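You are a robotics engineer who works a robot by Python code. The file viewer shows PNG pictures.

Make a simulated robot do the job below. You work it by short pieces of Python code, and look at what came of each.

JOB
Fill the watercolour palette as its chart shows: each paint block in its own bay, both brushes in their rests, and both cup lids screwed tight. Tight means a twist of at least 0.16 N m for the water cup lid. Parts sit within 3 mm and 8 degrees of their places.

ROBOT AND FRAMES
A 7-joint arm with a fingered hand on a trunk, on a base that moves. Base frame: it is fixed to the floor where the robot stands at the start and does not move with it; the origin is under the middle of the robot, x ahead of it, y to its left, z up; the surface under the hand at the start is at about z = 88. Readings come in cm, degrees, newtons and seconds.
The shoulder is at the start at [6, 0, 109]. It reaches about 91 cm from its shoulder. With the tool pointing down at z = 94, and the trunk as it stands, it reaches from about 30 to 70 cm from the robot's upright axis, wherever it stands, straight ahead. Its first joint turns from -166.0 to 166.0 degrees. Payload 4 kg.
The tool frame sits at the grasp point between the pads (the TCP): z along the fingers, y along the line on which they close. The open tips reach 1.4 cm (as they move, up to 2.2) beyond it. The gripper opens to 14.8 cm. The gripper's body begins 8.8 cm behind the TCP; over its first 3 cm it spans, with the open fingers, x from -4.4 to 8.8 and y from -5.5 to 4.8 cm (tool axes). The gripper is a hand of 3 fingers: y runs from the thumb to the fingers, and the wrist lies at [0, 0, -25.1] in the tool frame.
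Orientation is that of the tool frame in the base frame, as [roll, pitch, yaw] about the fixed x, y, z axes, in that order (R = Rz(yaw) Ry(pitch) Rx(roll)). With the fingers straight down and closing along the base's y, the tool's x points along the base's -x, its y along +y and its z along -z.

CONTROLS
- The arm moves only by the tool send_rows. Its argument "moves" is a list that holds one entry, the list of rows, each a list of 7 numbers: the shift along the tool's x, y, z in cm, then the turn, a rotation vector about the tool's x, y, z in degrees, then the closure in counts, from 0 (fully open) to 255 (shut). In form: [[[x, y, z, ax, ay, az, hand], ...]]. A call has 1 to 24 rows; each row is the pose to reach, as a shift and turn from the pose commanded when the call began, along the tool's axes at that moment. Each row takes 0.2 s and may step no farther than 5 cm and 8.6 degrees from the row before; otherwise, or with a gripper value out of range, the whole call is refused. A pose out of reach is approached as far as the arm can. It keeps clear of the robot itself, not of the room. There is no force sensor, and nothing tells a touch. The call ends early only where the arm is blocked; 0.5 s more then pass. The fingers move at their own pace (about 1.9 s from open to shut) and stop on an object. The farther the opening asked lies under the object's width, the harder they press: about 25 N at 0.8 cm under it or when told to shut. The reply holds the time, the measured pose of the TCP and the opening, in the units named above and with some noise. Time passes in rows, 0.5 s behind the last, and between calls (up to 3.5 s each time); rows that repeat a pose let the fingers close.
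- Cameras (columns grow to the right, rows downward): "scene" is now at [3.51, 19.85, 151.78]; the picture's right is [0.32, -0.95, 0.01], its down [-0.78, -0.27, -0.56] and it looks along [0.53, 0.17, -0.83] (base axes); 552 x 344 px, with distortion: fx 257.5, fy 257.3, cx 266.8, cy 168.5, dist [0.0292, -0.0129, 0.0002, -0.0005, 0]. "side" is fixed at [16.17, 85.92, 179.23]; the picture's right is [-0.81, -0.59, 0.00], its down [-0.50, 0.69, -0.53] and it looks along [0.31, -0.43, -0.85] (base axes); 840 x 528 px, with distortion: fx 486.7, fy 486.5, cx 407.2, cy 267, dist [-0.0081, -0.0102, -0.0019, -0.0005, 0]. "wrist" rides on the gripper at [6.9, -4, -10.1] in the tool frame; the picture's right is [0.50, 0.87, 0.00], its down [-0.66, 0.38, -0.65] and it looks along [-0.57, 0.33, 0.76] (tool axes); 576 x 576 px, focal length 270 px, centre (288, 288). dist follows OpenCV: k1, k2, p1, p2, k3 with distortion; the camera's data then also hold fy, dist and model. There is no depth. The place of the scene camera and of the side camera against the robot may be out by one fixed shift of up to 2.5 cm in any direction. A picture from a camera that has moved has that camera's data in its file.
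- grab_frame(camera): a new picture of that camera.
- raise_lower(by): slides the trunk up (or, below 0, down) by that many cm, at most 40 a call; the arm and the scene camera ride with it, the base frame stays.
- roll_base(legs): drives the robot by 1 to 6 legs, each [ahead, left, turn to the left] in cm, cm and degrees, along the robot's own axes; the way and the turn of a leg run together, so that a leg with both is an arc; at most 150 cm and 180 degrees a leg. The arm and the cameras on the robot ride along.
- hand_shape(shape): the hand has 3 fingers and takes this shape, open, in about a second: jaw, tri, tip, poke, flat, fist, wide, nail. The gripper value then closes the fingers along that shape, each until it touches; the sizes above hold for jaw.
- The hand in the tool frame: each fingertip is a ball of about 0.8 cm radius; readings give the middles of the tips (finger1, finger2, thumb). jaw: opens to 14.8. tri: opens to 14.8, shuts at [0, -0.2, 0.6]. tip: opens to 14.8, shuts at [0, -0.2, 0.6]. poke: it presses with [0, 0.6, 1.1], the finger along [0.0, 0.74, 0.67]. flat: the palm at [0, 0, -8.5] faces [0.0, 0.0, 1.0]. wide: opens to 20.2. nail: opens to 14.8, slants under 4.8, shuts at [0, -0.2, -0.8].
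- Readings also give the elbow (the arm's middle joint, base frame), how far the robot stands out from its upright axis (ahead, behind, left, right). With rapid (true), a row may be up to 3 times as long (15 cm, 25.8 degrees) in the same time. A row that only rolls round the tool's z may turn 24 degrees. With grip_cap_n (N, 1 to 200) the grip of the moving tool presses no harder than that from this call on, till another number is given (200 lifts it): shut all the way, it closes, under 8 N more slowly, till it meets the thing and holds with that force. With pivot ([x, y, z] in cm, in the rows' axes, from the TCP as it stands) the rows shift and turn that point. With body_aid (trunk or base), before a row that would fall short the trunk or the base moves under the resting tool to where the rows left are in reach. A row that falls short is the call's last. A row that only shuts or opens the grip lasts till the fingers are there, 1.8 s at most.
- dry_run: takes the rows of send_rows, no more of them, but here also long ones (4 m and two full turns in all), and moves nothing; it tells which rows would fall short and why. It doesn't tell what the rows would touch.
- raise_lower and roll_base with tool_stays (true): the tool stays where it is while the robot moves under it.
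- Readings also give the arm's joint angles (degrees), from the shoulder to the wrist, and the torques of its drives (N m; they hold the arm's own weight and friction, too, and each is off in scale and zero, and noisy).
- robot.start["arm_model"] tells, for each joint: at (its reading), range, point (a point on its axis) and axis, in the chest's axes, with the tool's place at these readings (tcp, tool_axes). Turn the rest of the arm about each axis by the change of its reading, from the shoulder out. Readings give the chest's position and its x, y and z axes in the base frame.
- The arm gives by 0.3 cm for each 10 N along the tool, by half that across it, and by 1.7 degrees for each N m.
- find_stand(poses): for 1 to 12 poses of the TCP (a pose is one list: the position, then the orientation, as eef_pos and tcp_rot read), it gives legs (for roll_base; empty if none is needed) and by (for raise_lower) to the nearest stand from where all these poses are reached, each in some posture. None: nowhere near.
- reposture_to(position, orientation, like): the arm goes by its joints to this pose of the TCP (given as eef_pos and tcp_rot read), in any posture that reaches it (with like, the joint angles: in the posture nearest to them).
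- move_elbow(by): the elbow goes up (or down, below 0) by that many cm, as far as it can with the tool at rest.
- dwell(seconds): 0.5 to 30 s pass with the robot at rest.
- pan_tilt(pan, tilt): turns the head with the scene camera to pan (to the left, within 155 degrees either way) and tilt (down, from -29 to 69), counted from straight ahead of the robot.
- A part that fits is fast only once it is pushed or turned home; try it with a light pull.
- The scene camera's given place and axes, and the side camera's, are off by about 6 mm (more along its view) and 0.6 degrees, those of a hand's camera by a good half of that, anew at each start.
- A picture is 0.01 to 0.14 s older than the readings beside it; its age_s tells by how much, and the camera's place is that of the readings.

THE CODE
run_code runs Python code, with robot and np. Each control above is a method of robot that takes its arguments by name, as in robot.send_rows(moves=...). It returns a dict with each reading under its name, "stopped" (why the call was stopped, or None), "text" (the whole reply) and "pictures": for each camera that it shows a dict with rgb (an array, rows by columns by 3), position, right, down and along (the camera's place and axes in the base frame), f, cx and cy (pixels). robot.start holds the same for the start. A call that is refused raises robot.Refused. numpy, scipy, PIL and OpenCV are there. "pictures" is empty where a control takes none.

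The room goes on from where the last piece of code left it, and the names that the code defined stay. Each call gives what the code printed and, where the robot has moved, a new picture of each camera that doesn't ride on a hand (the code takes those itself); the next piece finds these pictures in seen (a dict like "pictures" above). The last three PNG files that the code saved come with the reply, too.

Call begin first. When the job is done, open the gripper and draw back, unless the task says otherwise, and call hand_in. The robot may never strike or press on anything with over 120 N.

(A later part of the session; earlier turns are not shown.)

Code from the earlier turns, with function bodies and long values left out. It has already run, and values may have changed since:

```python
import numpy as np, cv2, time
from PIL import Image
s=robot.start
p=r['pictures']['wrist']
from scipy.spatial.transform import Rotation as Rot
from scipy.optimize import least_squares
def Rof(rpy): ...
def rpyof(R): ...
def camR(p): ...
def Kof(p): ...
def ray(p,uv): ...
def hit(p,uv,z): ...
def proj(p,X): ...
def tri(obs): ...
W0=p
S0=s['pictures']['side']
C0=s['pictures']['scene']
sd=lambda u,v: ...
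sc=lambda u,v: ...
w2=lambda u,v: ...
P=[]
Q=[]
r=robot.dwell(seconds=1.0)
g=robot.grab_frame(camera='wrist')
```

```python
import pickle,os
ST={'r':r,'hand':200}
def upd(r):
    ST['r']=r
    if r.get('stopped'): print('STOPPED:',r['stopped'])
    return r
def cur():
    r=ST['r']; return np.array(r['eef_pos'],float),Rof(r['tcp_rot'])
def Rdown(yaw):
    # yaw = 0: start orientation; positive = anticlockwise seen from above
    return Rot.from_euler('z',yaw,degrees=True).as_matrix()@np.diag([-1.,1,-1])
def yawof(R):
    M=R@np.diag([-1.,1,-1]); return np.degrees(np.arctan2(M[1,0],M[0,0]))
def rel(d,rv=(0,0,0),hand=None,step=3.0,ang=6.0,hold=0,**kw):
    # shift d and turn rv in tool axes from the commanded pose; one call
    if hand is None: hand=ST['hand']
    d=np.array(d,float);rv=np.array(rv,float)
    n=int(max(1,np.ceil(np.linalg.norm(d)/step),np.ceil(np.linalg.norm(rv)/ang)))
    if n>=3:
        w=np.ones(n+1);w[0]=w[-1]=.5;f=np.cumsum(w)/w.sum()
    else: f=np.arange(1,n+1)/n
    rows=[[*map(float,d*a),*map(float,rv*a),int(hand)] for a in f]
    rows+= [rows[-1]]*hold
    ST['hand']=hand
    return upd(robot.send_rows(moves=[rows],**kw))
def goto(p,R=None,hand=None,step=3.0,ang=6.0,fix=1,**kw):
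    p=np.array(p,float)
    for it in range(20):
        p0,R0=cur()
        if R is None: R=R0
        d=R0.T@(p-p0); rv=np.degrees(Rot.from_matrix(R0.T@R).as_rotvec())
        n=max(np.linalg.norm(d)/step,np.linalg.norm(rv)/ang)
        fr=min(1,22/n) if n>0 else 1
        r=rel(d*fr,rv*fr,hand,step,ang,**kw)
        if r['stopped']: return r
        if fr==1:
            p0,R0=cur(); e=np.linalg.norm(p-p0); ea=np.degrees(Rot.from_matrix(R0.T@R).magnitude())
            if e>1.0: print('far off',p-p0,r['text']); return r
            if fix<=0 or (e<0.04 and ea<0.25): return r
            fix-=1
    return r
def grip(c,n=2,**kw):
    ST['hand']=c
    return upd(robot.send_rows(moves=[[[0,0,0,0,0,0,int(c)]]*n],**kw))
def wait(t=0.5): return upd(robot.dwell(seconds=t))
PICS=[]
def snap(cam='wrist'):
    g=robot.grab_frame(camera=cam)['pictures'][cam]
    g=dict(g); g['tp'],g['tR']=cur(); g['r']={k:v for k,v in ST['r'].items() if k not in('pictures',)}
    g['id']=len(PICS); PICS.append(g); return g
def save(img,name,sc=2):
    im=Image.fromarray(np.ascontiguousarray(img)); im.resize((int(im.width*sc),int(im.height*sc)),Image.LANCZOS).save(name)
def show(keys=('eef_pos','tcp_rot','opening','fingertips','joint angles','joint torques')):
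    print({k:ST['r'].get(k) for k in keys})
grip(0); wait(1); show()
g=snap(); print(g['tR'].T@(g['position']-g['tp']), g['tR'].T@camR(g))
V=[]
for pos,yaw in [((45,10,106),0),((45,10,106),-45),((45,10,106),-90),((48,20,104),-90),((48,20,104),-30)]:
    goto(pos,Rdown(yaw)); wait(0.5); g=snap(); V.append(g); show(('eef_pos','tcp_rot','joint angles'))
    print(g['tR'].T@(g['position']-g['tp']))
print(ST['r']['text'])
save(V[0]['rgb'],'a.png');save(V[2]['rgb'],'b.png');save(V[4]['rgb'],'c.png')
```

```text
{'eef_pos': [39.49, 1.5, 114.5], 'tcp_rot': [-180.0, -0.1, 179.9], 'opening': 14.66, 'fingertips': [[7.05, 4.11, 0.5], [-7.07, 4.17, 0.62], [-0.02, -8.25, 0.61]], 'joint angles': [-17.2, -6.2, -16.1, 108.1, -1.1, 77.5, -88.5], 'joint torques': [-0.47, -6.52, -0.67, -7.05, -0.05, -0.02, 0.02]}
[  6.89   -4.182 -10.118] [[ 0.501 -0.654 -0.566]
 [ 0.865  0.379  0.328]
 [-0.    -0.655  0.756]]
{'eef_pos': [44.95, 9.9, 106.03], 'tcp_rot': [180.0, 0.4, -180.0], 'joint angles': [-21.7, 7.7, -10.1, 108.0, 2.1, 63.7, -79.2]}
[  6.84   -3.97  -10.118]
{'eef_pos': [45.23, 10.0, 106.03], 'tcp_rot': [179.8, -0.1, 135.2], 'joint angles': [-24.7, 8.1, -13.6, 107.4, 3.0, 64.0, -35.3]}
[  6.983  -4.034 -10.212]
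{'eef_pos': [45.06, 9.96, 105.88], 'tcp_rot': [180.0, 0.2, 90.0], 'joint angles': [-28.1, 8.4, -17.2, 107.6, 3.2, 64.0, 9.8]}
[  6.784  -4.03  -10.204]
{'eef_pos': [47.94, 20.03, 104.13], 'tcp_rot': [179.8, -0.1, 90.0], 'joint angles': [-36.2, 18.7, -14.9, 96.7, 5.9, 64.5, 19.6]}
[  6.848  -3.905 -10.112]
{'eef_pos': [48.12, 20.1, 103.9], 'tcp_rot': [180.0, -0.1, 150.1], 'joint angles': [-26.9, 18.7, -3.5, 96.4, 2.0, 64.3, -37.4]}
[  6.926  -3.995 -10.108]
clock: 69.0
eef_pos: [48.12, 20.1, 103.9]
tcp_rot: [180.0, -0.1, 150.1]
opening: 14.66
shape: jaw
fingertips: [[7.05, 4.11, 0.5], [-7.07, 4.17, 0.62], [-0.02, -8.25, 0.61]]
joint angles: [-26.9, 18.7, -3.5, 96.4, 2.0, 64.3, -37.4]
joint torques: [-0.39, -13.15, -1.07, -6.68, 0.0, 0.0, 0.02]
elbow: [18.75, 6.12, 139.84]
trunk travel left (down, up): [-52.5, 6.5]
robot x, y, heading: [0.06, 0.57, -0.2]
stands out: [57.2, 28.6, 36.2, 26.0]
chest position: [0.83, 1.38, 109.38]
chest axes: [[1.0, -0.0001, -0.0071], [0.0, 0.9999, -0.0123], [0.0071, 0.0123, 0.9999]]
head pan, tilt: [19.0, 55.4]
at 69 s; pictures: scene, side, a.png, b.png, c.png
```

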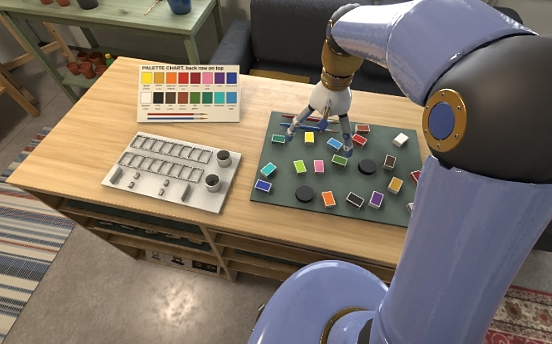

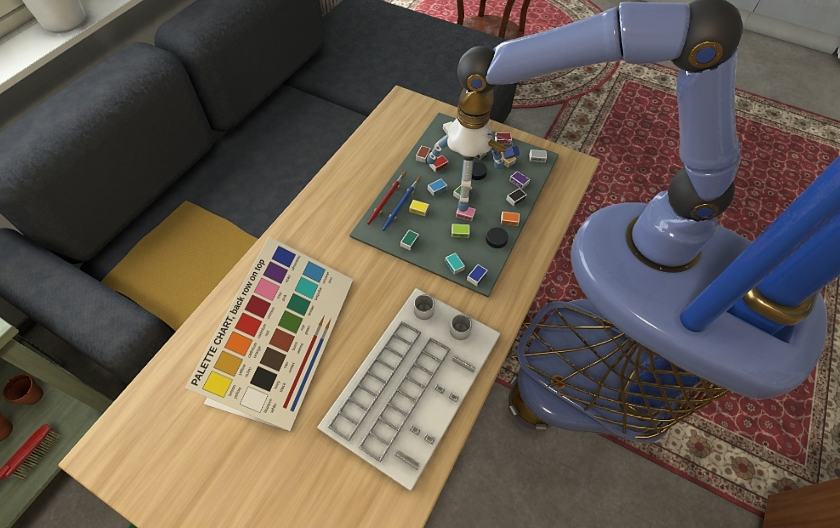

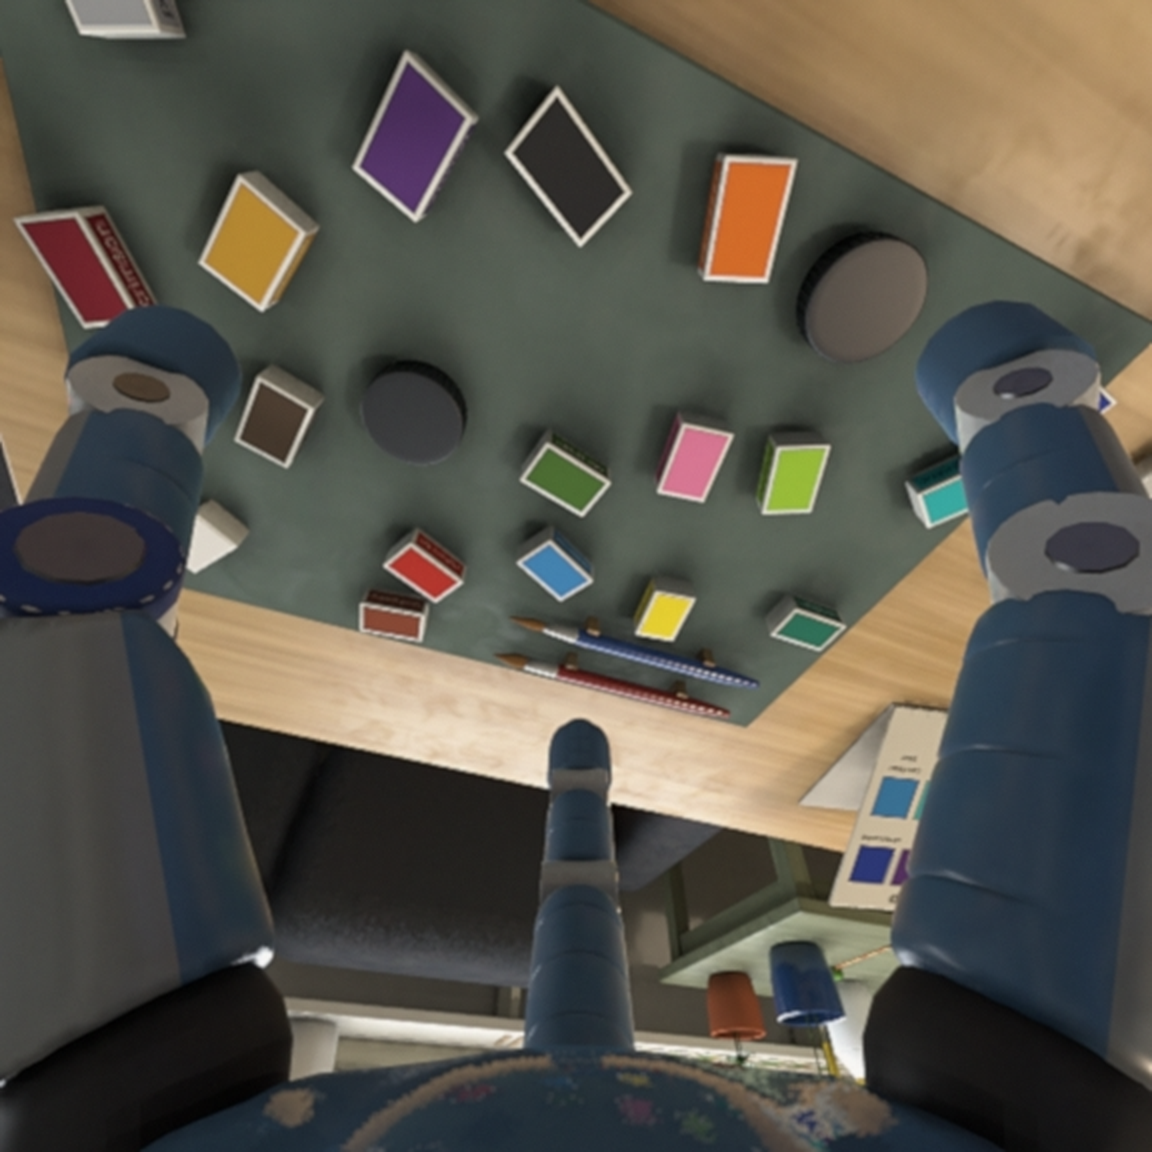

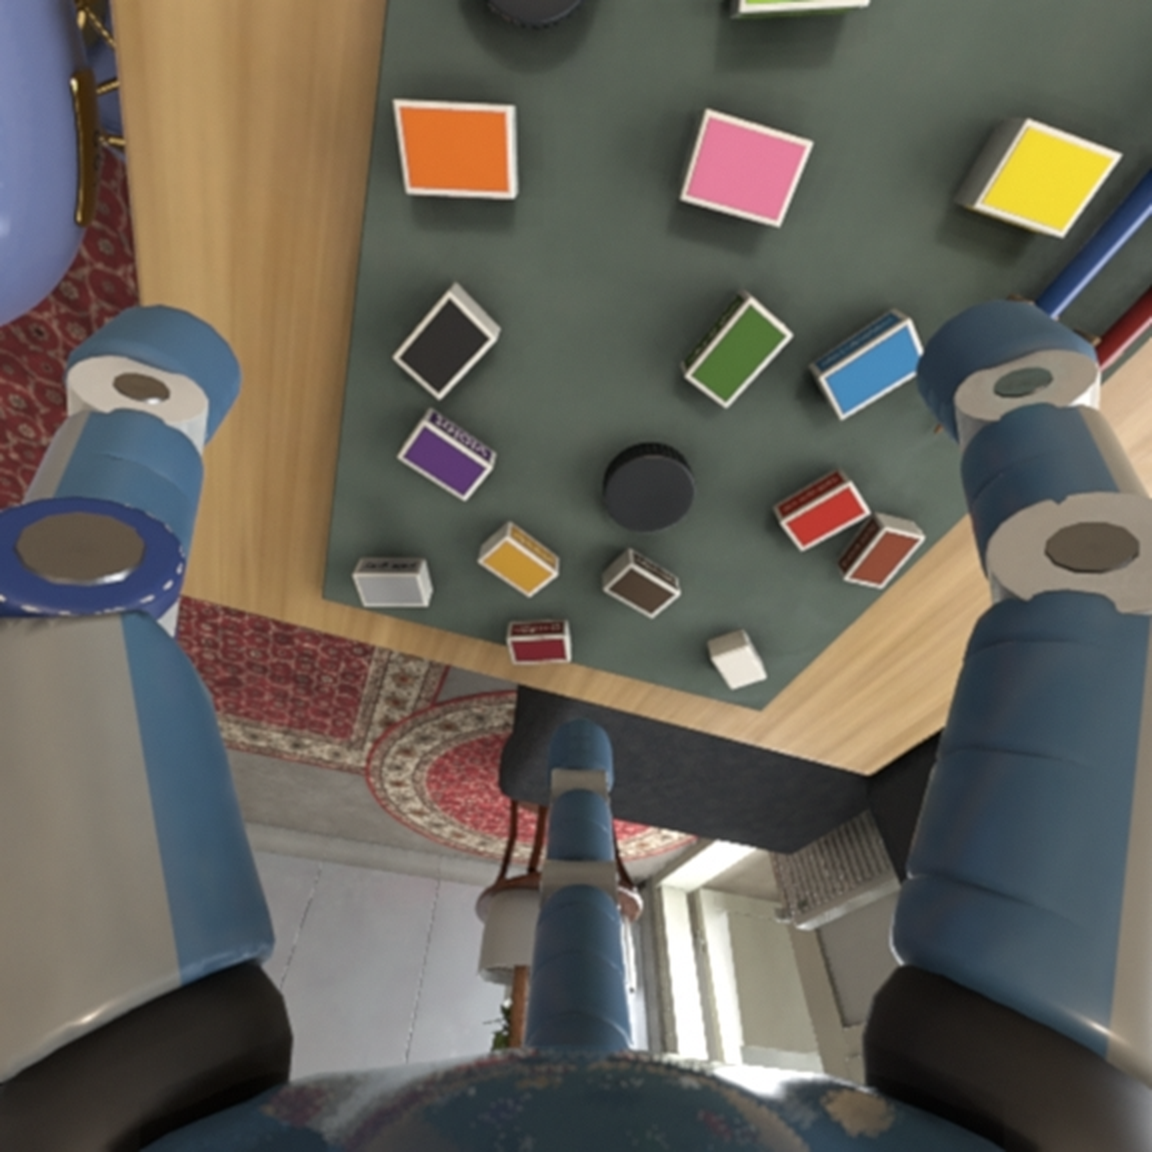

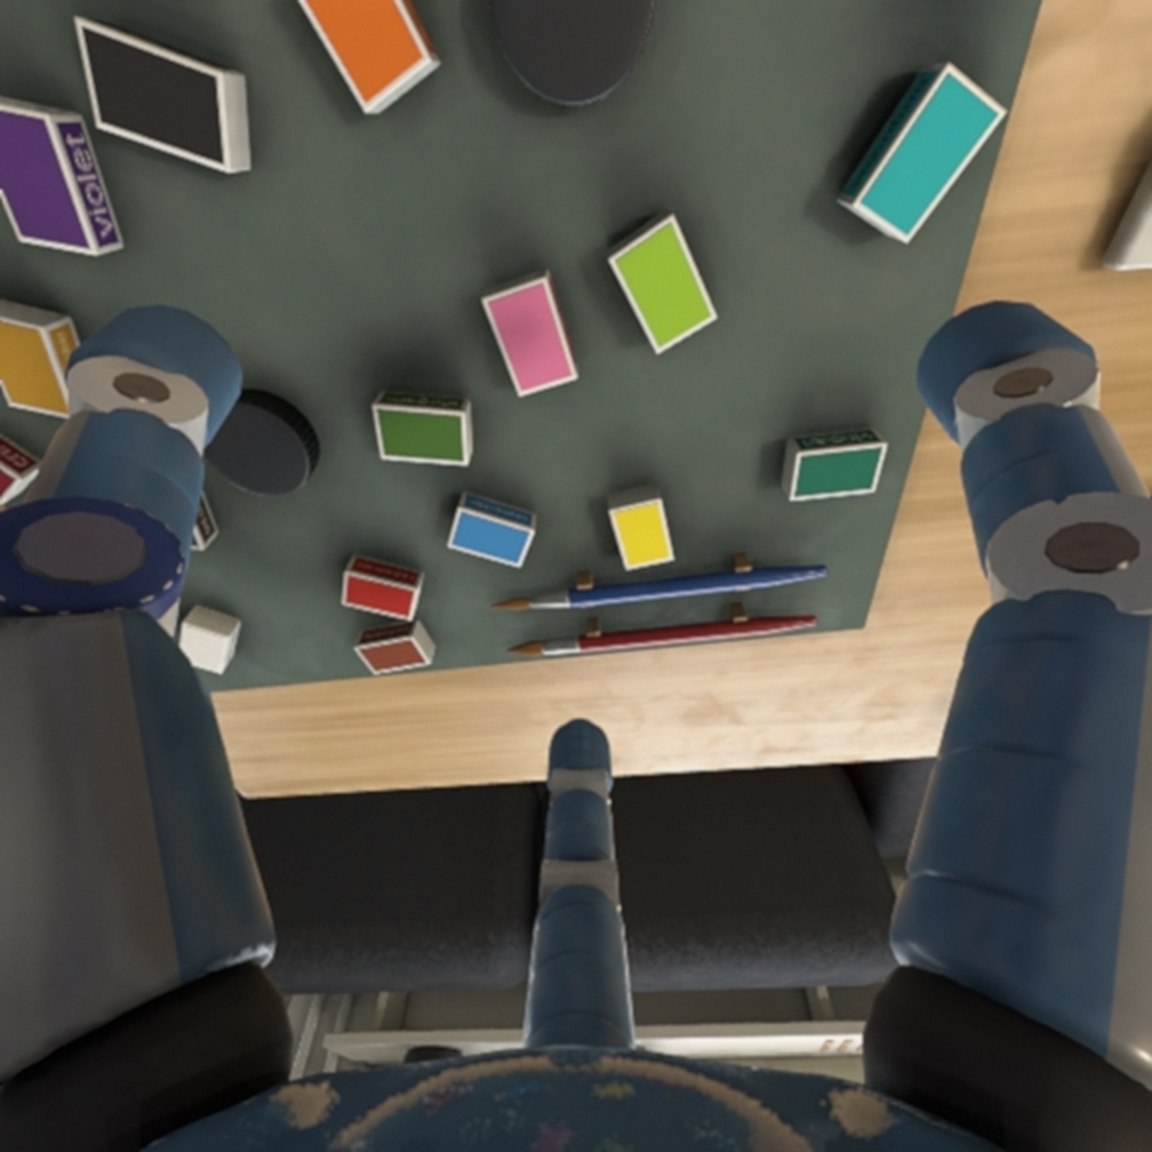

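```python
def ortho(g,c,half,z,res=0.05,yaw=0,interp=cv2.INTER_CUBIC):
    # image up = +x (turned by yaw), image left = +y
    hx,hy=(half,half) if np.isscalar(half) else half
    nx,ny=int(round(2*hx/res)),int(round(2*hy/res))
    a=hx-(np.arange(nx)+.5)*res; b=hy-(np.arange(ny)+.5)*res
    A,B=np.meshgrid(a,b,indexing='ij'); cs,sn=np.cos(np.radians(yaw)),np.sin(np.radians(yaw))
    X=np.stack([c[0]+cs*A-sn*B,c[1]+sn*A+cs*B,np.full_like(A,z)],-1).reshape(-1,3)
    C=(X-g['position'])@camR(g); zz=np.maximum(C[:,2],1e-3); x=C[:,0]/zz;y=C[:,1]/zz
    if 'dist' in g:
        k1,k2,p1,p2,k3=g['dist']; r2=np.minimum(x*x+y*y,4); k=1+k1*r2+k2*r2*r2+k3*r2**3
        x,y=x*k+2*p1*x*y+p2*(r2+2*x*x),y*k+p1*(r2+2*y*y)+2*p2*x*y
    u=(x*g['f']+g['cx']).reshape(nx,ny).astype(np.float32); v=(y*g.get('fy',g['f'])+g['cy']).reshape(nx,ny).astype(np.float32)
    return cv2.remap(g['rgb'],u,v,interp)
def grid(im,c,half,res,every=5):
    im=im.copy(); hx,hy=(half,half) if np.isscalar(half) else half
    for x in np.arange(np.ceil((c[0]-hx)/every)*every,c[0]+hx,every):
        v=int((c[0]+hx-x)/res); cv2.line(im,(0,v),(14,v),(255,255,0),1); cv2.putText(im,'%g'%x,(16,v+4),0,0.45,(255,255,0),1)
        for y in np.arange(np.ceil((c[1]-hy)/every)*every,c[1]+hy,every):
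            u=int((c[1]+hy-y)/res); cv2.drawMarker(im,(u,v),(255,255,0),cv2.MARKER_CROSS,6,1)
    for y in np.arange(np.ceil((c[1]-hy)/every)*every,c[1]+hy,every):
        u=int((c[1]+hy-y)/res); cv2.line(im,(u,0),(u,14),(255,255,0),1); cv2.putText(im,'%g'%y,(u-8,28),0,0.45,(255,255,0),1)
    return im
c=(52,13);h=(24,30)
save(grid(ortho(PICS[0],c,h,90),c,h,.05),'a.png',1)
save(grid(ortho(V[2],c,h,90),c,h,.05),'b.png',1)
for g in V: print(g['position']-g['tR']@np.array([6.9,-4,-10.13]),g['tp'],rpyof(camR(g)@(PICS[0]['tR'].T@camR(PICS[0])).T),g['r']['tcp_rot'])
```

```text
[ 45.011   9.93  106.018] [ 44.95   9.9  106.03] [-179.905    0.208  179.892] [180.0, 0.4, -180.0]
[ 45.147  10.034 106.112] [ 45.23  10.   106.03] [179.698  -0.099 135.184] [179.8, -0.1, 135.2]
[ 45.03    9.845 105.954] [ 45.06   9.96 105.88] [-179.906    0.133   89.831] [180.0, 0.2, 90.0]
[ 48.035  19.978 104.112] [ 47.94  20.03 104.13] [179.911  -0.182  89.819] [179.8, -0.1, 90.0]
[ 48.1    20.117 103.878] [ 48.12  20.1  103.9 ] [179.962  -0.135 150.069] [180.0, -0.1, 150.1]
at 69 s; pictures: a.png, b.png
```

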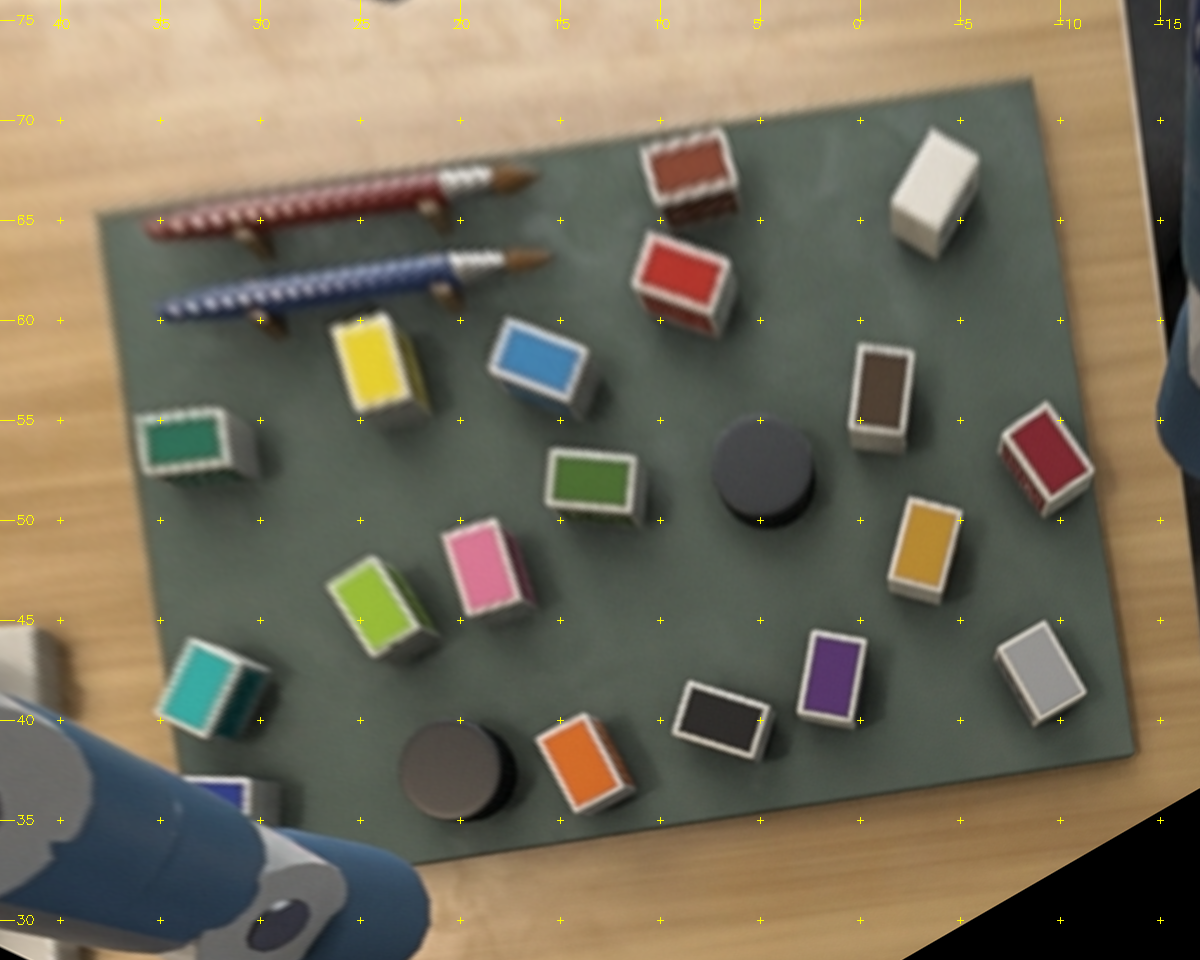

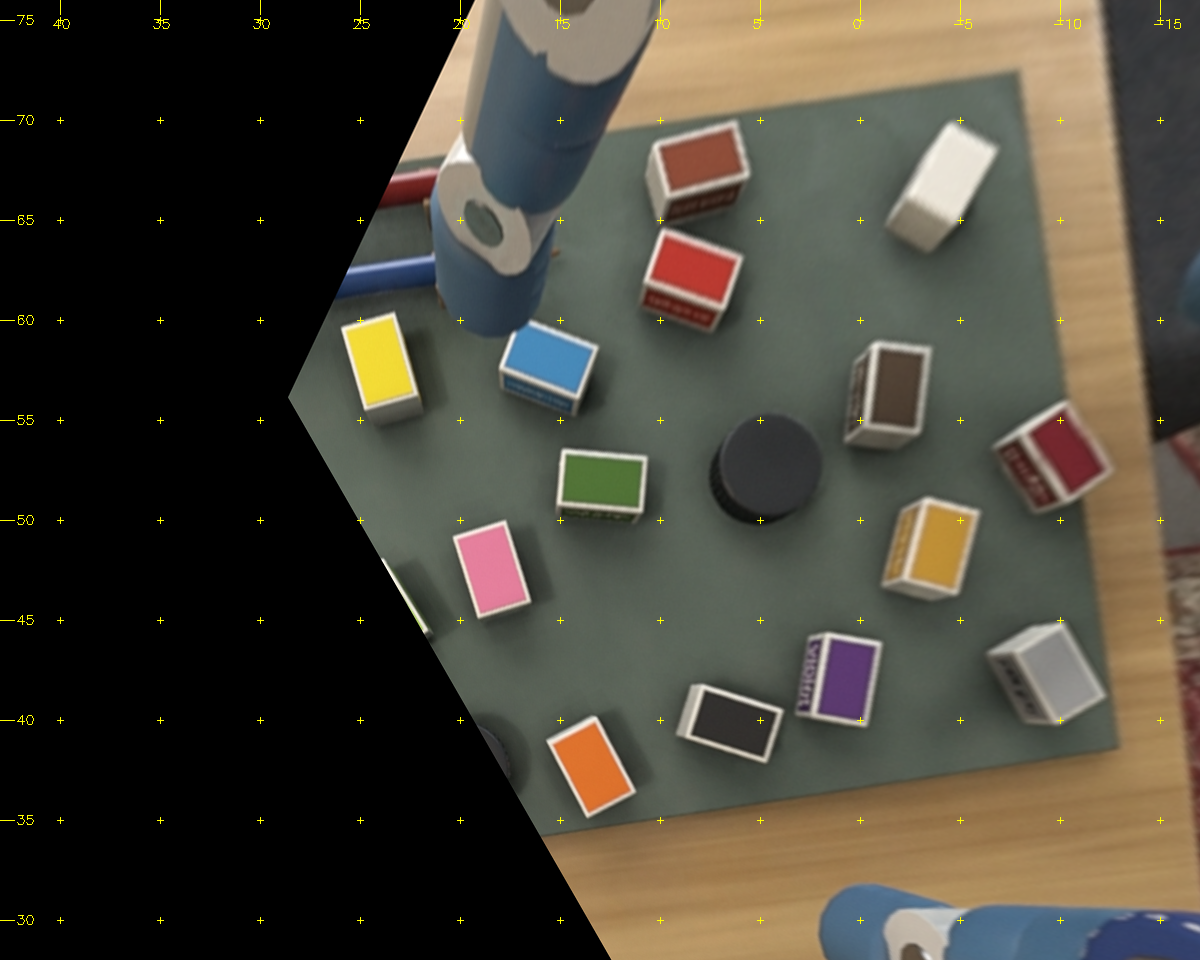

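```python
from scipy.ndimage import map_coordinates, gaussian_filter1d
B0={'lemon':(57.6,24.1,18),'cerulean':(57.7,15.7,72),'red':(62,8.5,72),'sienna':(67.3,8.3,-76),'umber':(56.4,-1.4,-7),'crimson':(53.2,-9.5,32),
'ochre':(48.6,-3.6,-13),'grey':(42.2,-9.2,29),'violet':(42,1.1,-10),'black':(39.9,6.7,73),'orange':(37.7,13.6,27),'pink':(47.4,18.6,17),'lime':(45.4,24.1,33),
'sap':(51.8,13.2,87),'viridian':(53.6,33.3,-86),'turq':(41.4,32.4,-30),'ultra':(35.6,31.8,88)}
def R2(a): a=np.radians(a); return np.array([[np.cos(a),-np.sin(a)],[np.sin(a),np.cos(a)]])
def samp(g,uv):
    uv=np.asarray(uv); sh=uv.shape[:-1]; q=uv.reshape(-1,2)
    if 'fl' not in g: g['fl']=g['rgb'].astype(np.float32)
    return np.stack([map_coordinates(g['fl'][...,k],[q[:,1],q[:,0]],order=1,mode='nearest') for k in range(3)],-1).reshape(*sh,3)
def pj(g,X):
    X=np.asarray(X,float); 
    if 'dist' in g: return proj(g,X.reshape(-1,3)).reshape(*X.shape[:-1],2)
    C=(X-g['position'])@camR(g); return C[...,:2]/C[...,2:]*g['f']+np.array([g['cx'],g['cy']])
def Rz3(a): return Rot.from_euler('z',a,degrees=True).as_matrix()
def top_edges(g,c,Rb,hl=1.9,hw=1.15,rng=0.5,n=9):
    # edge points colour->white rim on the top of a block with top centre c and axes Rb. returns list of (edge index, uv)
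    inner=samp(g,pj(g,c+np.array([[a,b,0] for a in(-.8,0,.8) for b in(-.4,0,.4)])@Rb.T)); col=np.median(inner,0)
    w=np.array([225,220,210.])-col; w/=w@w
    out=[]; ts=np.arange(-rng,rng+.2,0.02)
    for e,(nx,ny) in enumerate([(1,0),(0,1),(-1,0),(0,-1)]):
        nrm=np.array([nx,ny,0.]); tan=np.array([-ny,nx,0.]); h=hl if nx else hw; L=(hw if nx else hl)-0.35
        for sgm in np.linspace(-L,L,n if nx else n+4):
            X=c+((h+ts)[:,None]*nrm+sgm*tan)@Rb.T; uv=pj(g,X)
            if uv.min()<2 or uv[:,0].max()>g['rgb'].shape[1]-3 or uv[:,1].max()>g['rgb'].shape[0]-3: continue
            pr=samp(g,uv); sg=(pr-col)@w
            if np.linalg.norm(pr[0]-col)>30: continue
            k=np.argmax(sg>0.3)
            if sg[k]<=0.3 or k==0: continue
            m=k
            while m+1<len(sg) and sg[m+1]>sg[m] and m<k+20: m+=1
            if sg[m]<0.45: continue
            lv=0.5*max(sg[m],0.0); j=np.argmax(sg>lv)
            if j==0: continue
            f=(lv-sg[j-1])/(sg[j]-sg[j-1]); out.append((e,uv[j-1]+f*(uv[j]-uv[j-1])))
    return out,col
def fit_top(g,x,y,yaw,z,hl=1.9,hw=1.15):
    for rng in (0.8,0.45,0.3):
        E,col=top_edges(g,np.array([x,y,z]),Rz3(yaw),hl,hw,rng)
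        if len(E)<16: return None
        e=np.array([a for a,b in E]); uv=np.array([b for a,b in E]); P=hit(g,uv,z)[:,:2]
        if min(np.bincount(e,minlength=4))<4: return None
        def res(q):
            L=(P-q[:2])@R2(q[2]); return np.choose(e,[L[:,0]-q[3],L[:,1]-q[4],-L[:,0]-q[3],-L[:,1]-q[4]])
        o=least_squares(res,[x,y,yaw,hl,hw],loss='soft_l1',f_scale=0.03); x,y,yaw,hl,hw=o.x
        if not(1.6<hl<2.2 and 0.9<hw<1.4): return None
    rr=res(o.x); ok=np.abs(rr)<0.08
    return dict(q=o.x,e=e[ok],uv=uv[ok],rms=np.sqrt(np.mean(rr[ok]**2)),n=ok.sum(),col=col)
for g in [PICS[0]]+V:
    print('view',g['id'])
    for k,(x,y,a) in B0.items():
        f=fit_top(g,x,y,a,90.6)
        if f and k in('orange','pink','sap','violet','lemon','red'): print('  ',k,f['q'],round(f['rms'],3),f['n'])
```

```text
view 0
   red [61.786  8.751 70.645  1.727  0.996] 0.01 44
   violet [ 41.993   1.329 -10.185   1.823   1.109] 0.006 44
   orange [37.741 13.697 27.512  1.821  1.094] 0.01 44
   sap [51.608 13.168 84.96   1.778  1.054] 0.008 44
view 1
   lemon [57.416 23.802 15.797  1.709  1.042] 0.01 43
   red [61.889  8.542 70.906  1.811  1.061] 0.007 44
   violet [ 41.98    1.06  -10.02    1.882   1.163] 0.004 44
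   orange [37.681 13.501 27.652  1.886  1.153] 0.005 44
   pink [47.328 18.356 17.192  1.867  1.139] 0.008 42
   sap [51.642 12.969 85.039  1.85   1.117] 0.005 44
view 2
   lemon [57.555 24.058 15.888  1.78   1.113] 0.006 44
   red [62.057  8.735 70.445  1.825  1.06 ] 0.017 44
   violet [42.067  1.207 -9.992  1.877  1.146] 0.003 44
   orange [37.753 13.643 27.841  1.889  1.167] 0.003 44
   sap [51.746 13.156 85.176  1.863  1.132] 0.006 44
view 3
   lemon [57.525 23.855 15.897  1.872  1.165] 0.002 44
   red [62.026  8.538 70.718  1.851  1.088] 0.006 44
   violet [ 41.979   1.043 -10.108   1.861   1.122] 0.004 44
   orange [37.7   13.487 27.747  1.882  1.168] 0.005 44
   pink [47.369 18.365 17.266  1.899  1.183] 0.003 44
   sap [51.694 12.976 85.009  1.88   1.144] 0.004 44
view 4
   lemon [57.617 23.517 15.748  1.848  1.129] 0.003 44
   red [62.139  8.256 70.728  1.813  1.062] 0.008 44
   orange [37.893 13.237 27.687  1.859  1.14 ] 0.005 44
   pink [47.5   18.073 17.153  1.88   1.157] 0.006 41
   sap [51.819 12.7   85.021  1.843  1.129] 0.005 44
view 5
   lemon [57.419 23.707 15.891  1.788  1.094] 0.008 44
   red [61.896  8.509 70.805  1.836  1.062] 0.012 43
   sap [51.655 12.9   85.108  1.862  1.139] 0.005 44
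at 69 s; pictures: none, as the robot has not moved
```

```python
for pos,yaw in [((50,5,103),45),((55,5,103),90),((52,15,102),120),((45,25,102),60),((42,5,101),10),((56,18,101),-20),((50,8,100),-70)]:
    goto(pos,Rdown(yaw),fix=0); wait(0.5); g=snap(); V.append(g)
show()
views=[PICS[0]]+V
names=list(B0)
OBS=[]
for vi,g in enumerate(views):
    for bi,k in enumerate(names):
        f=fit_top(g,*B0[k],90.6)
        if f and f['n']>=40 and f['rms']<0.02:
            OBS.append((vi,bi,f))
print(len(OBS),np.bincount([o[0] for o in OBS]),np.bincount([o[1] for o in OBS]))
def edge_res(pos,Rc,f,uv,e,c,Rb,hl,hw,cxy=(288,288)):
    # pixel distance of edge points from the projected model edges
    cor=c+np.array([[hl,-hw,0],[hl,hw,0],[-hl,hw,0],[-hl,-hw,0]])@Rb.T
    C=(cor-pos)@Rc; p=C[:,:2]/C[:,2:]*f+np.array(cxy)
    a=p[e]; b=p[(e+1)%4]; t=b-a; t/=np.linalg.norm(t,axis=1,keepdims=True)
    return (uv[:,0]-a[:,0])*t[:,1]-(uv[:,1]-a[:,1])*t[:,0]
RC0=np.array([[0.501,-0.654,-0.566],[0.865,0.379,0.328],[0,-0.655,0.756]]); RC0=Rot.from_matrix(np.mean([g['tR'].T@camR(g) for g in views],0)).as_matrix()
PC0=np.mean([g['tR'].T@(g['position']-g['tp']) for g in views],0); print(PC0,RC0)
def tool_from_cam(g):
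    R=camR(g)@RC0.T; R=Rot.from_matrix(R).as_matrix(); return g['position']-R@PC0,R
nb=len(names);nv=len(views)
def unpack(x):
    return x[:6],x[6:12],x[12:12+3*nb].reshape(nb,3),x[12+3*nb:].reshape(nv,6)
def BAres(x,full=False):
    m,(z,hl,hw,bias,df,dc),Bq,D=unpack(x); out=[];cams=[]
    for vi,g in enumerate(views):
        p1,R1=tool_from_cam(g); p=(p1+g['tp'])/2; R=(Rot.from_matrix([R1,g['tR']]).mean()).as_matrix()
        p=p+D[vi,:3]; R=Rot.from_rotvec(np.radians(D[vi,3:])).as_matrix()@R
        cams.append((p+R@(PC0+m[:3]),R@Rot.from_rotvec(np.radians(m[3:])).as_matrix()@RC0))
    for vi,bi,f in OBS:
        out.append((edge_res(*cams[vi],269.7+df,f['uv'],f['e'],np.r_[Bq[bi,:2],z],Rz3(Bq[bi,2]),hl,hw,(288+dc,288+dc))-bias)/0.5)
    rr=np.concatenate(out)
    if full: return rr*0.5
    return np.r_[rr,(D[:,:3]/0.07).ravel(),(D[:,3:]/0.1).ravel(),m[:3]/0.4,m[3:]/0.5,df/1,dc/0.5,((Bq-np.array([B0[k] for k in names]))/10).ravel()]
x0=np.r_[np.zeros(6),90.6,1.9,1.2,0,0,0,np.array([B0[k] for k in names]).ravel(),np.zeros(6*nv)]
o=least_squares(BAres,x0,loss='soft_l1'); m,com,Bq,D=unpack(o.x)
print(m,com,np.std(BAres(o.x,True)));print(D)
for vi,g in enumerate(views):
    p1,R1=tool_from_cam(g); p=(p1+g['tp'])/2+D[vi,:3]; print(p1-p,g['tp']-p)
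for k,q in zip(names,Bq): print(k,q)
```

```text
{'eef_pos': [50.07, 8.07, 100.0], 'tcp_rot': [-180.0, -0.2, 110.1], 'opening': 14.66, 'fingertips': [[7.05, 4.11, 0.5], [-7.07, 4.17, 0.62], [-0.02, -8.25, 0.61]], 'joint angles': [-0.8, 19.6, 9.4, 103.1, -2.8, 57.2, -8.9], 'joint torques': [-0.38, -13.05, -0.41, -6.39, 0.01, 0.0, 0.02]}
112 [ 9 13  9 11  8  9 10  9  6  5 10  5  8] [ 8 10 11  9  8  3  4  0  8 11  7  4  6 12  8  2  1]
[  6.874  -3.99  -10.142] [[ 0.5   -0.655 -0.566]
 [ 0.866  0.379  0.327]
 [ 0.    -0.654  0.757]]
[-0.166  0.161 -0.007  0.241 -0.093  0.367] [91.403  1.884  1.182  0.88   0.241 -0.382] 0.12149487111526648
[[ 0.015  0.049 -0.01  -0.048 -0.01   0.095]
 [ 0.001  0.075 -0.031  0.049  0.041  0.01 ]
 [-0.043 -0.027 -0.008  0.026 -0.032 -0.036]
 [ 0.049  0.018 -0.031 -0.021 -0.025  0.005]
 [-0.071 -0.008  0.046  0.037  0.082 -0.04 ]
 [-0.043 -0.118  0.088  0.029  0.007 -0.024]
 [-0.013  0.001  0.05   0.016 -0.069 -0.051]
 [ 0.07  -0.043 -0.036  0.003  0.01  -0.026]
 [-0.016  0.021  0.12   0.071 -0.019  0.048]
 [-0.006  0.018 -0.022  0.101  0.004 -0.014]
 [-0.041 -0.005 -0.125 -0.     0.04   0.045]
 [ 0.027 -0.009 -0.014  0.068  0.039  0.002]
 [ 0.145 -0.004  0.007 -0.014  0.061 -0.002]]
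[-0.021 -0.134  0.004] [-0.008  0.036  0.016]
[ 0.005 -0.069  0.01 ] [-0.008 -0.08   0.052]
[0.004 0.061 0.052] [ 0.082 -0.006 -0.036]
[-0.077 -0.065  0.06 ] [-0.022  0.029  0.002]
[ 0.104 -0.007 -0.065] [ 0.039  0.022 -0.028]
[ 0.026  0.139 -0.1  ] [ 0.061  0.097 -0.076]
[ 0.004 -0.055 -0.012] [ 0.021  0.052 -0.089]
[-0.097  0.05   0.024] [-0.043  0.036  0.048]
[ 0.018 -0.022 -0.12 ] [ 0.015 -0.019 -0.12 ]
[ 0.02   0.036 -0.024] [-0.008 -0.073  0.067]
[0.018 0.02  0.106] [ 0.065 -0.01   0.143]
[ 0.037 -0.01   0.082] [-0.09   0.028 -0.054]
[-0.128  0.06  -0.053] [-0.163 -0.052  0.039]
lemon [57.144 23.335 15.502]
cerulean [57.294 15.376 68.974]
red [61.435  8.541 70.569]
sienna [ 66.581   8.136 -75.411]
umber [55.827 -1.069 -7.221]
crimson [52.809 -9.087 34.7  ]
ochre [ 48.365  -3.137 -14.753]
grey [42.2 -9.2 29. ]
violet [ 42.065   1.369 -10.383]
black [40.012  6.708 72.332]
orange [37.971 13.443 27.397]
pink [47.339 18.109 16.906]
lime [45.49  23.286 31.778]
sap [51.494 12.875 84.813]
viridian [ 53.443  32.311 -83.011]
turq [ 41.636  31.615 -25.915]
ultra [36.045 31.264 88.095]
at 89 s; pictures: scene, side
```

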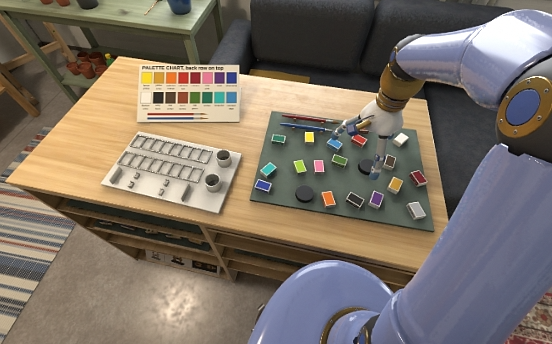

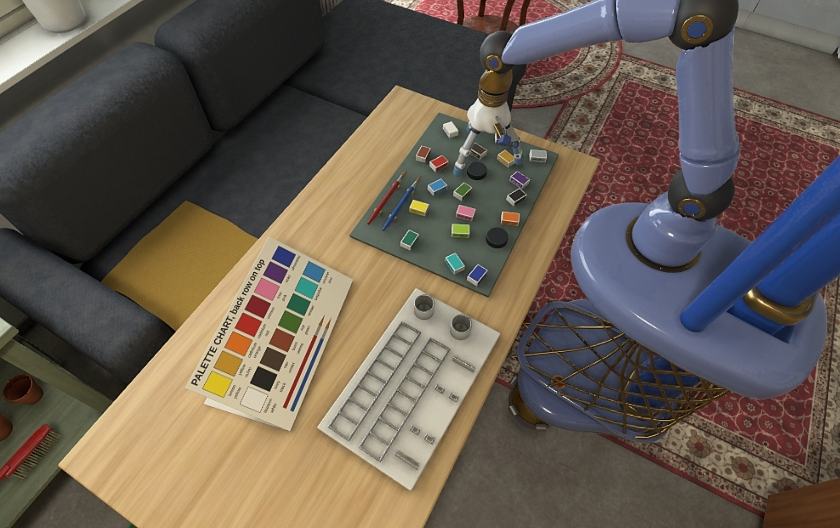

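```python
for k,q in zip(names,Bq): B0[k]=tuple(q)
def Rt(yaw,tx,ty): return Rot.from_rotvec(np.radians([tx,ty,0])).as_matrix()@Rdown(yaw)
for pos,yaw,tx,ty in [((48,10,104),-30,0,25),((48,10,104),-30,0,-25),((48,12,104),-30,28,0),((48,8,104),-30,-28,0),((48,8,104),50,-25,0),((48,12,104),50,25,0),((50,12,103),50,0,-25),((48,12,104),0,0,0)]:
    goto(pos,Rt(yaw,tx,ty),fix=0); wait(0.5); g=snap(); V.append(g)
show()
views=[PICS[0]]+V; nv=len(views)
OBS=[]
for vi,g in enumerate(views):
    for bi,k in enumerate(names):
        f=fit_top(g,*B0[k],91.35)
        if f and f['n']>=40 and f['rms']<0.02:
            OBS.append((vi,bi,f))
print(len(OBS),np.bincount([o[0] for o in OBS]),np.bincount([o[1] for o in OBS]))
x0=np.r_[m,com,np.array([B0[k] for k in names]).ravel(),np.zeros(6*nv)]
o=least_squares(BAres,x0,loss='soft_l1'); m,com,Bq,D=unpack(o.x)
print(m,com,np.std(BAres(o.x,True)));print(D.std(0))
cov=np.linalg.inv(o.jac.T@o.jac);print(np.sqrt(np.diag(cov))[:12])
for k,q in zip(names,Bq): print(k,q); B0[k]=tuple(q)
```

```text
{'eef_pos': [47.86, 12.0, 104.16], 'tcp_rot': [179.7, -0.1, 179.8], 'opening': 14.66, 'fingertips': [[7.05, 4.11, 0.5], [-7.07, 4.17, 0.62], [-0.02, -8.25, 0.61]], 'joint angles': [4.0, 15.1, 21.5, 102.7, -5.2, 62.8, -70.8], 'joint torques': [-0.4, -11.66, -0.16, -6.64, -0.02, -0.01, 0.01]}
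170 [ 9 13  9 11  8  9 10 10  6  5 10  5  8  9  3  9  8 13  0  6  9] [13 17 16 13 11  4  8  0 11 15  9  9 10 19  9  5  1]
[-0.179  0.161  0.71   0.254 -0.088  0.337] [90.695  1.885  1.183  0.885  0.185 -0.39 ] 0.12896944824161513
[0.049 0.035 0.053 0.046 0.037 0.04 ]
[0.032 0.032 0.073 0.035 0.031 0.098 0.082 0.005 0.003 0.021 0.18  0.093]
lemon [57.132 23.348 15.527]
cerulean [57.285 15.388 68.985]
red [61.432  8.554 70.61 ]
sienna [ 66.578   8.152 -75.389]
umber [55.827 -1.059 -7.192]
crimson [52.813 -9.082 34.73 ]
ochre [ 48.367  -3.13  -14.787]
grey [42.2 -9.2 29. ]
violet [ 42.065   1.371 -10.349]
black [40.009  6.708 72.333]
orange [37.964 13.442 27.435]
pink [47.329 18.11  16.921]
lime [45.477 23.29  31.813]
sap [51.487 12.883 84.82 ]
viridian [ 53.428  32.322 -82.983]
turq [ 41.619  31.622 -25.893]
ultra [36.023 31.268 88.137]
at 113 s; pictures: scene, side
```

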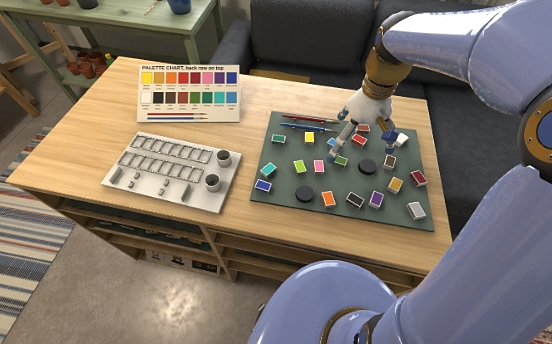

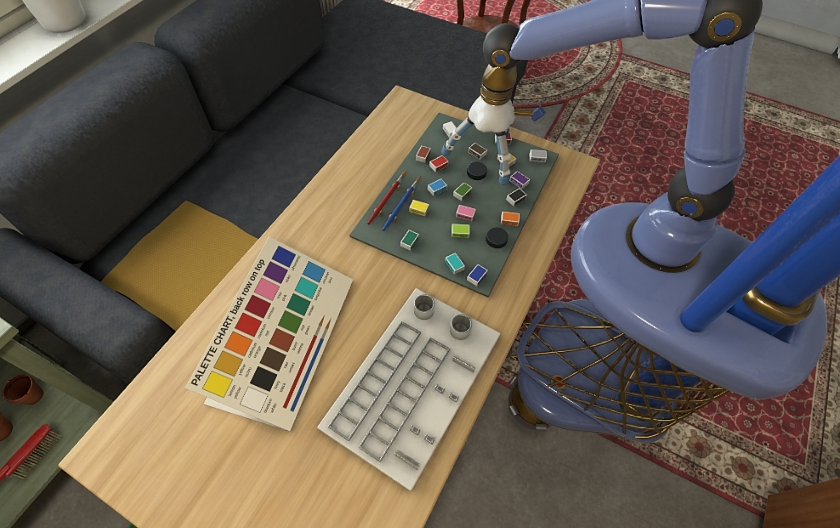

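```python
PC=PC0+m[:3]; RC=Rot.from_rotvec(np.radians(m[3:])).as_matrix()@RC0; FC=269.7+com[4]; CC=288+com[5]
def setpose(g,p,R):
    g['tp']=np.array(p);g['tR']=np.array(R);g['position']=p+R@PC; Rc=R@RC
    g['right'],g['down'],g['along']=Rc.T; g['f']=FC;g['cx']=g['cy']=CC; return g
def cal(g,d=None):
    if 'raw' not in g:
        p1,R1=tool_from_cam(g); g['raw']=((p1+g['tp'])/2,Rot.from_matrix([R1,g['tR']]).mean().as_matrix())
    p,R=g['raw']
    if d is not None: p=p+d[:3]; R=Rot.from_rotvec(np.radians(d[3:])).as_matrix()@R
    return setpose(g,p,R)
for vi,g in enumerate(views): cal(g,D[vi])
def look(): 
    wait(0.5); return cal(snap())
ZT=90.7
# mat edge heights: compare ortho at candidate z
ims=[]
c=(40,10);h=(8,10)
for g in (views[1],views[3],views[0],views[15]):
    ims.append(grid(ortho(g,c,h,88.3,0.03),c,h,0.03,2))
save(np.vstack([np.hstack(ims[:2]),np.hstack(ims[2:])]),'a.png',1)
print(robot.find_stand(poses=[[65.5,-3,92,180,0,180],[52.8,-9,92,180,0,180],[41,73,92,180,0,180],[27,58,92,180,0,180],[33,45,95,180,0,180],[36,31,92,180,0,180],[64,26,91,180,0,180]])['text'])
goto((38,40,106),Rdown(60)); g1=look()
goto((36,52,104),Rdown(60)); g2=look(); show()
save(g1['rgb'],'b.png');save(g2['rgb'],'c.png')
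```

```text
legs: None
by: None
{'eef_pos': [35.94, 51.93, 104.0], 'tcp_rot': [-179.7, -0.3, -119.8], 'opening': 14.66, 'fingertips': [[7.05, 4.11, 0.5], [-7.07, 4.17, 0.62], [-0.02, -8.25, 0.61]], 'joint angles': [-43.9, 46.9, 35.3, 55.5, -25.4, 83.6, -77.7], 'joint torques': [-0.43, -18.56, 1.88, -6.54, -0.03, -0.01, 0.03]}
at 120 s; pictures: scene, side, a.png, b.png, c.png
```

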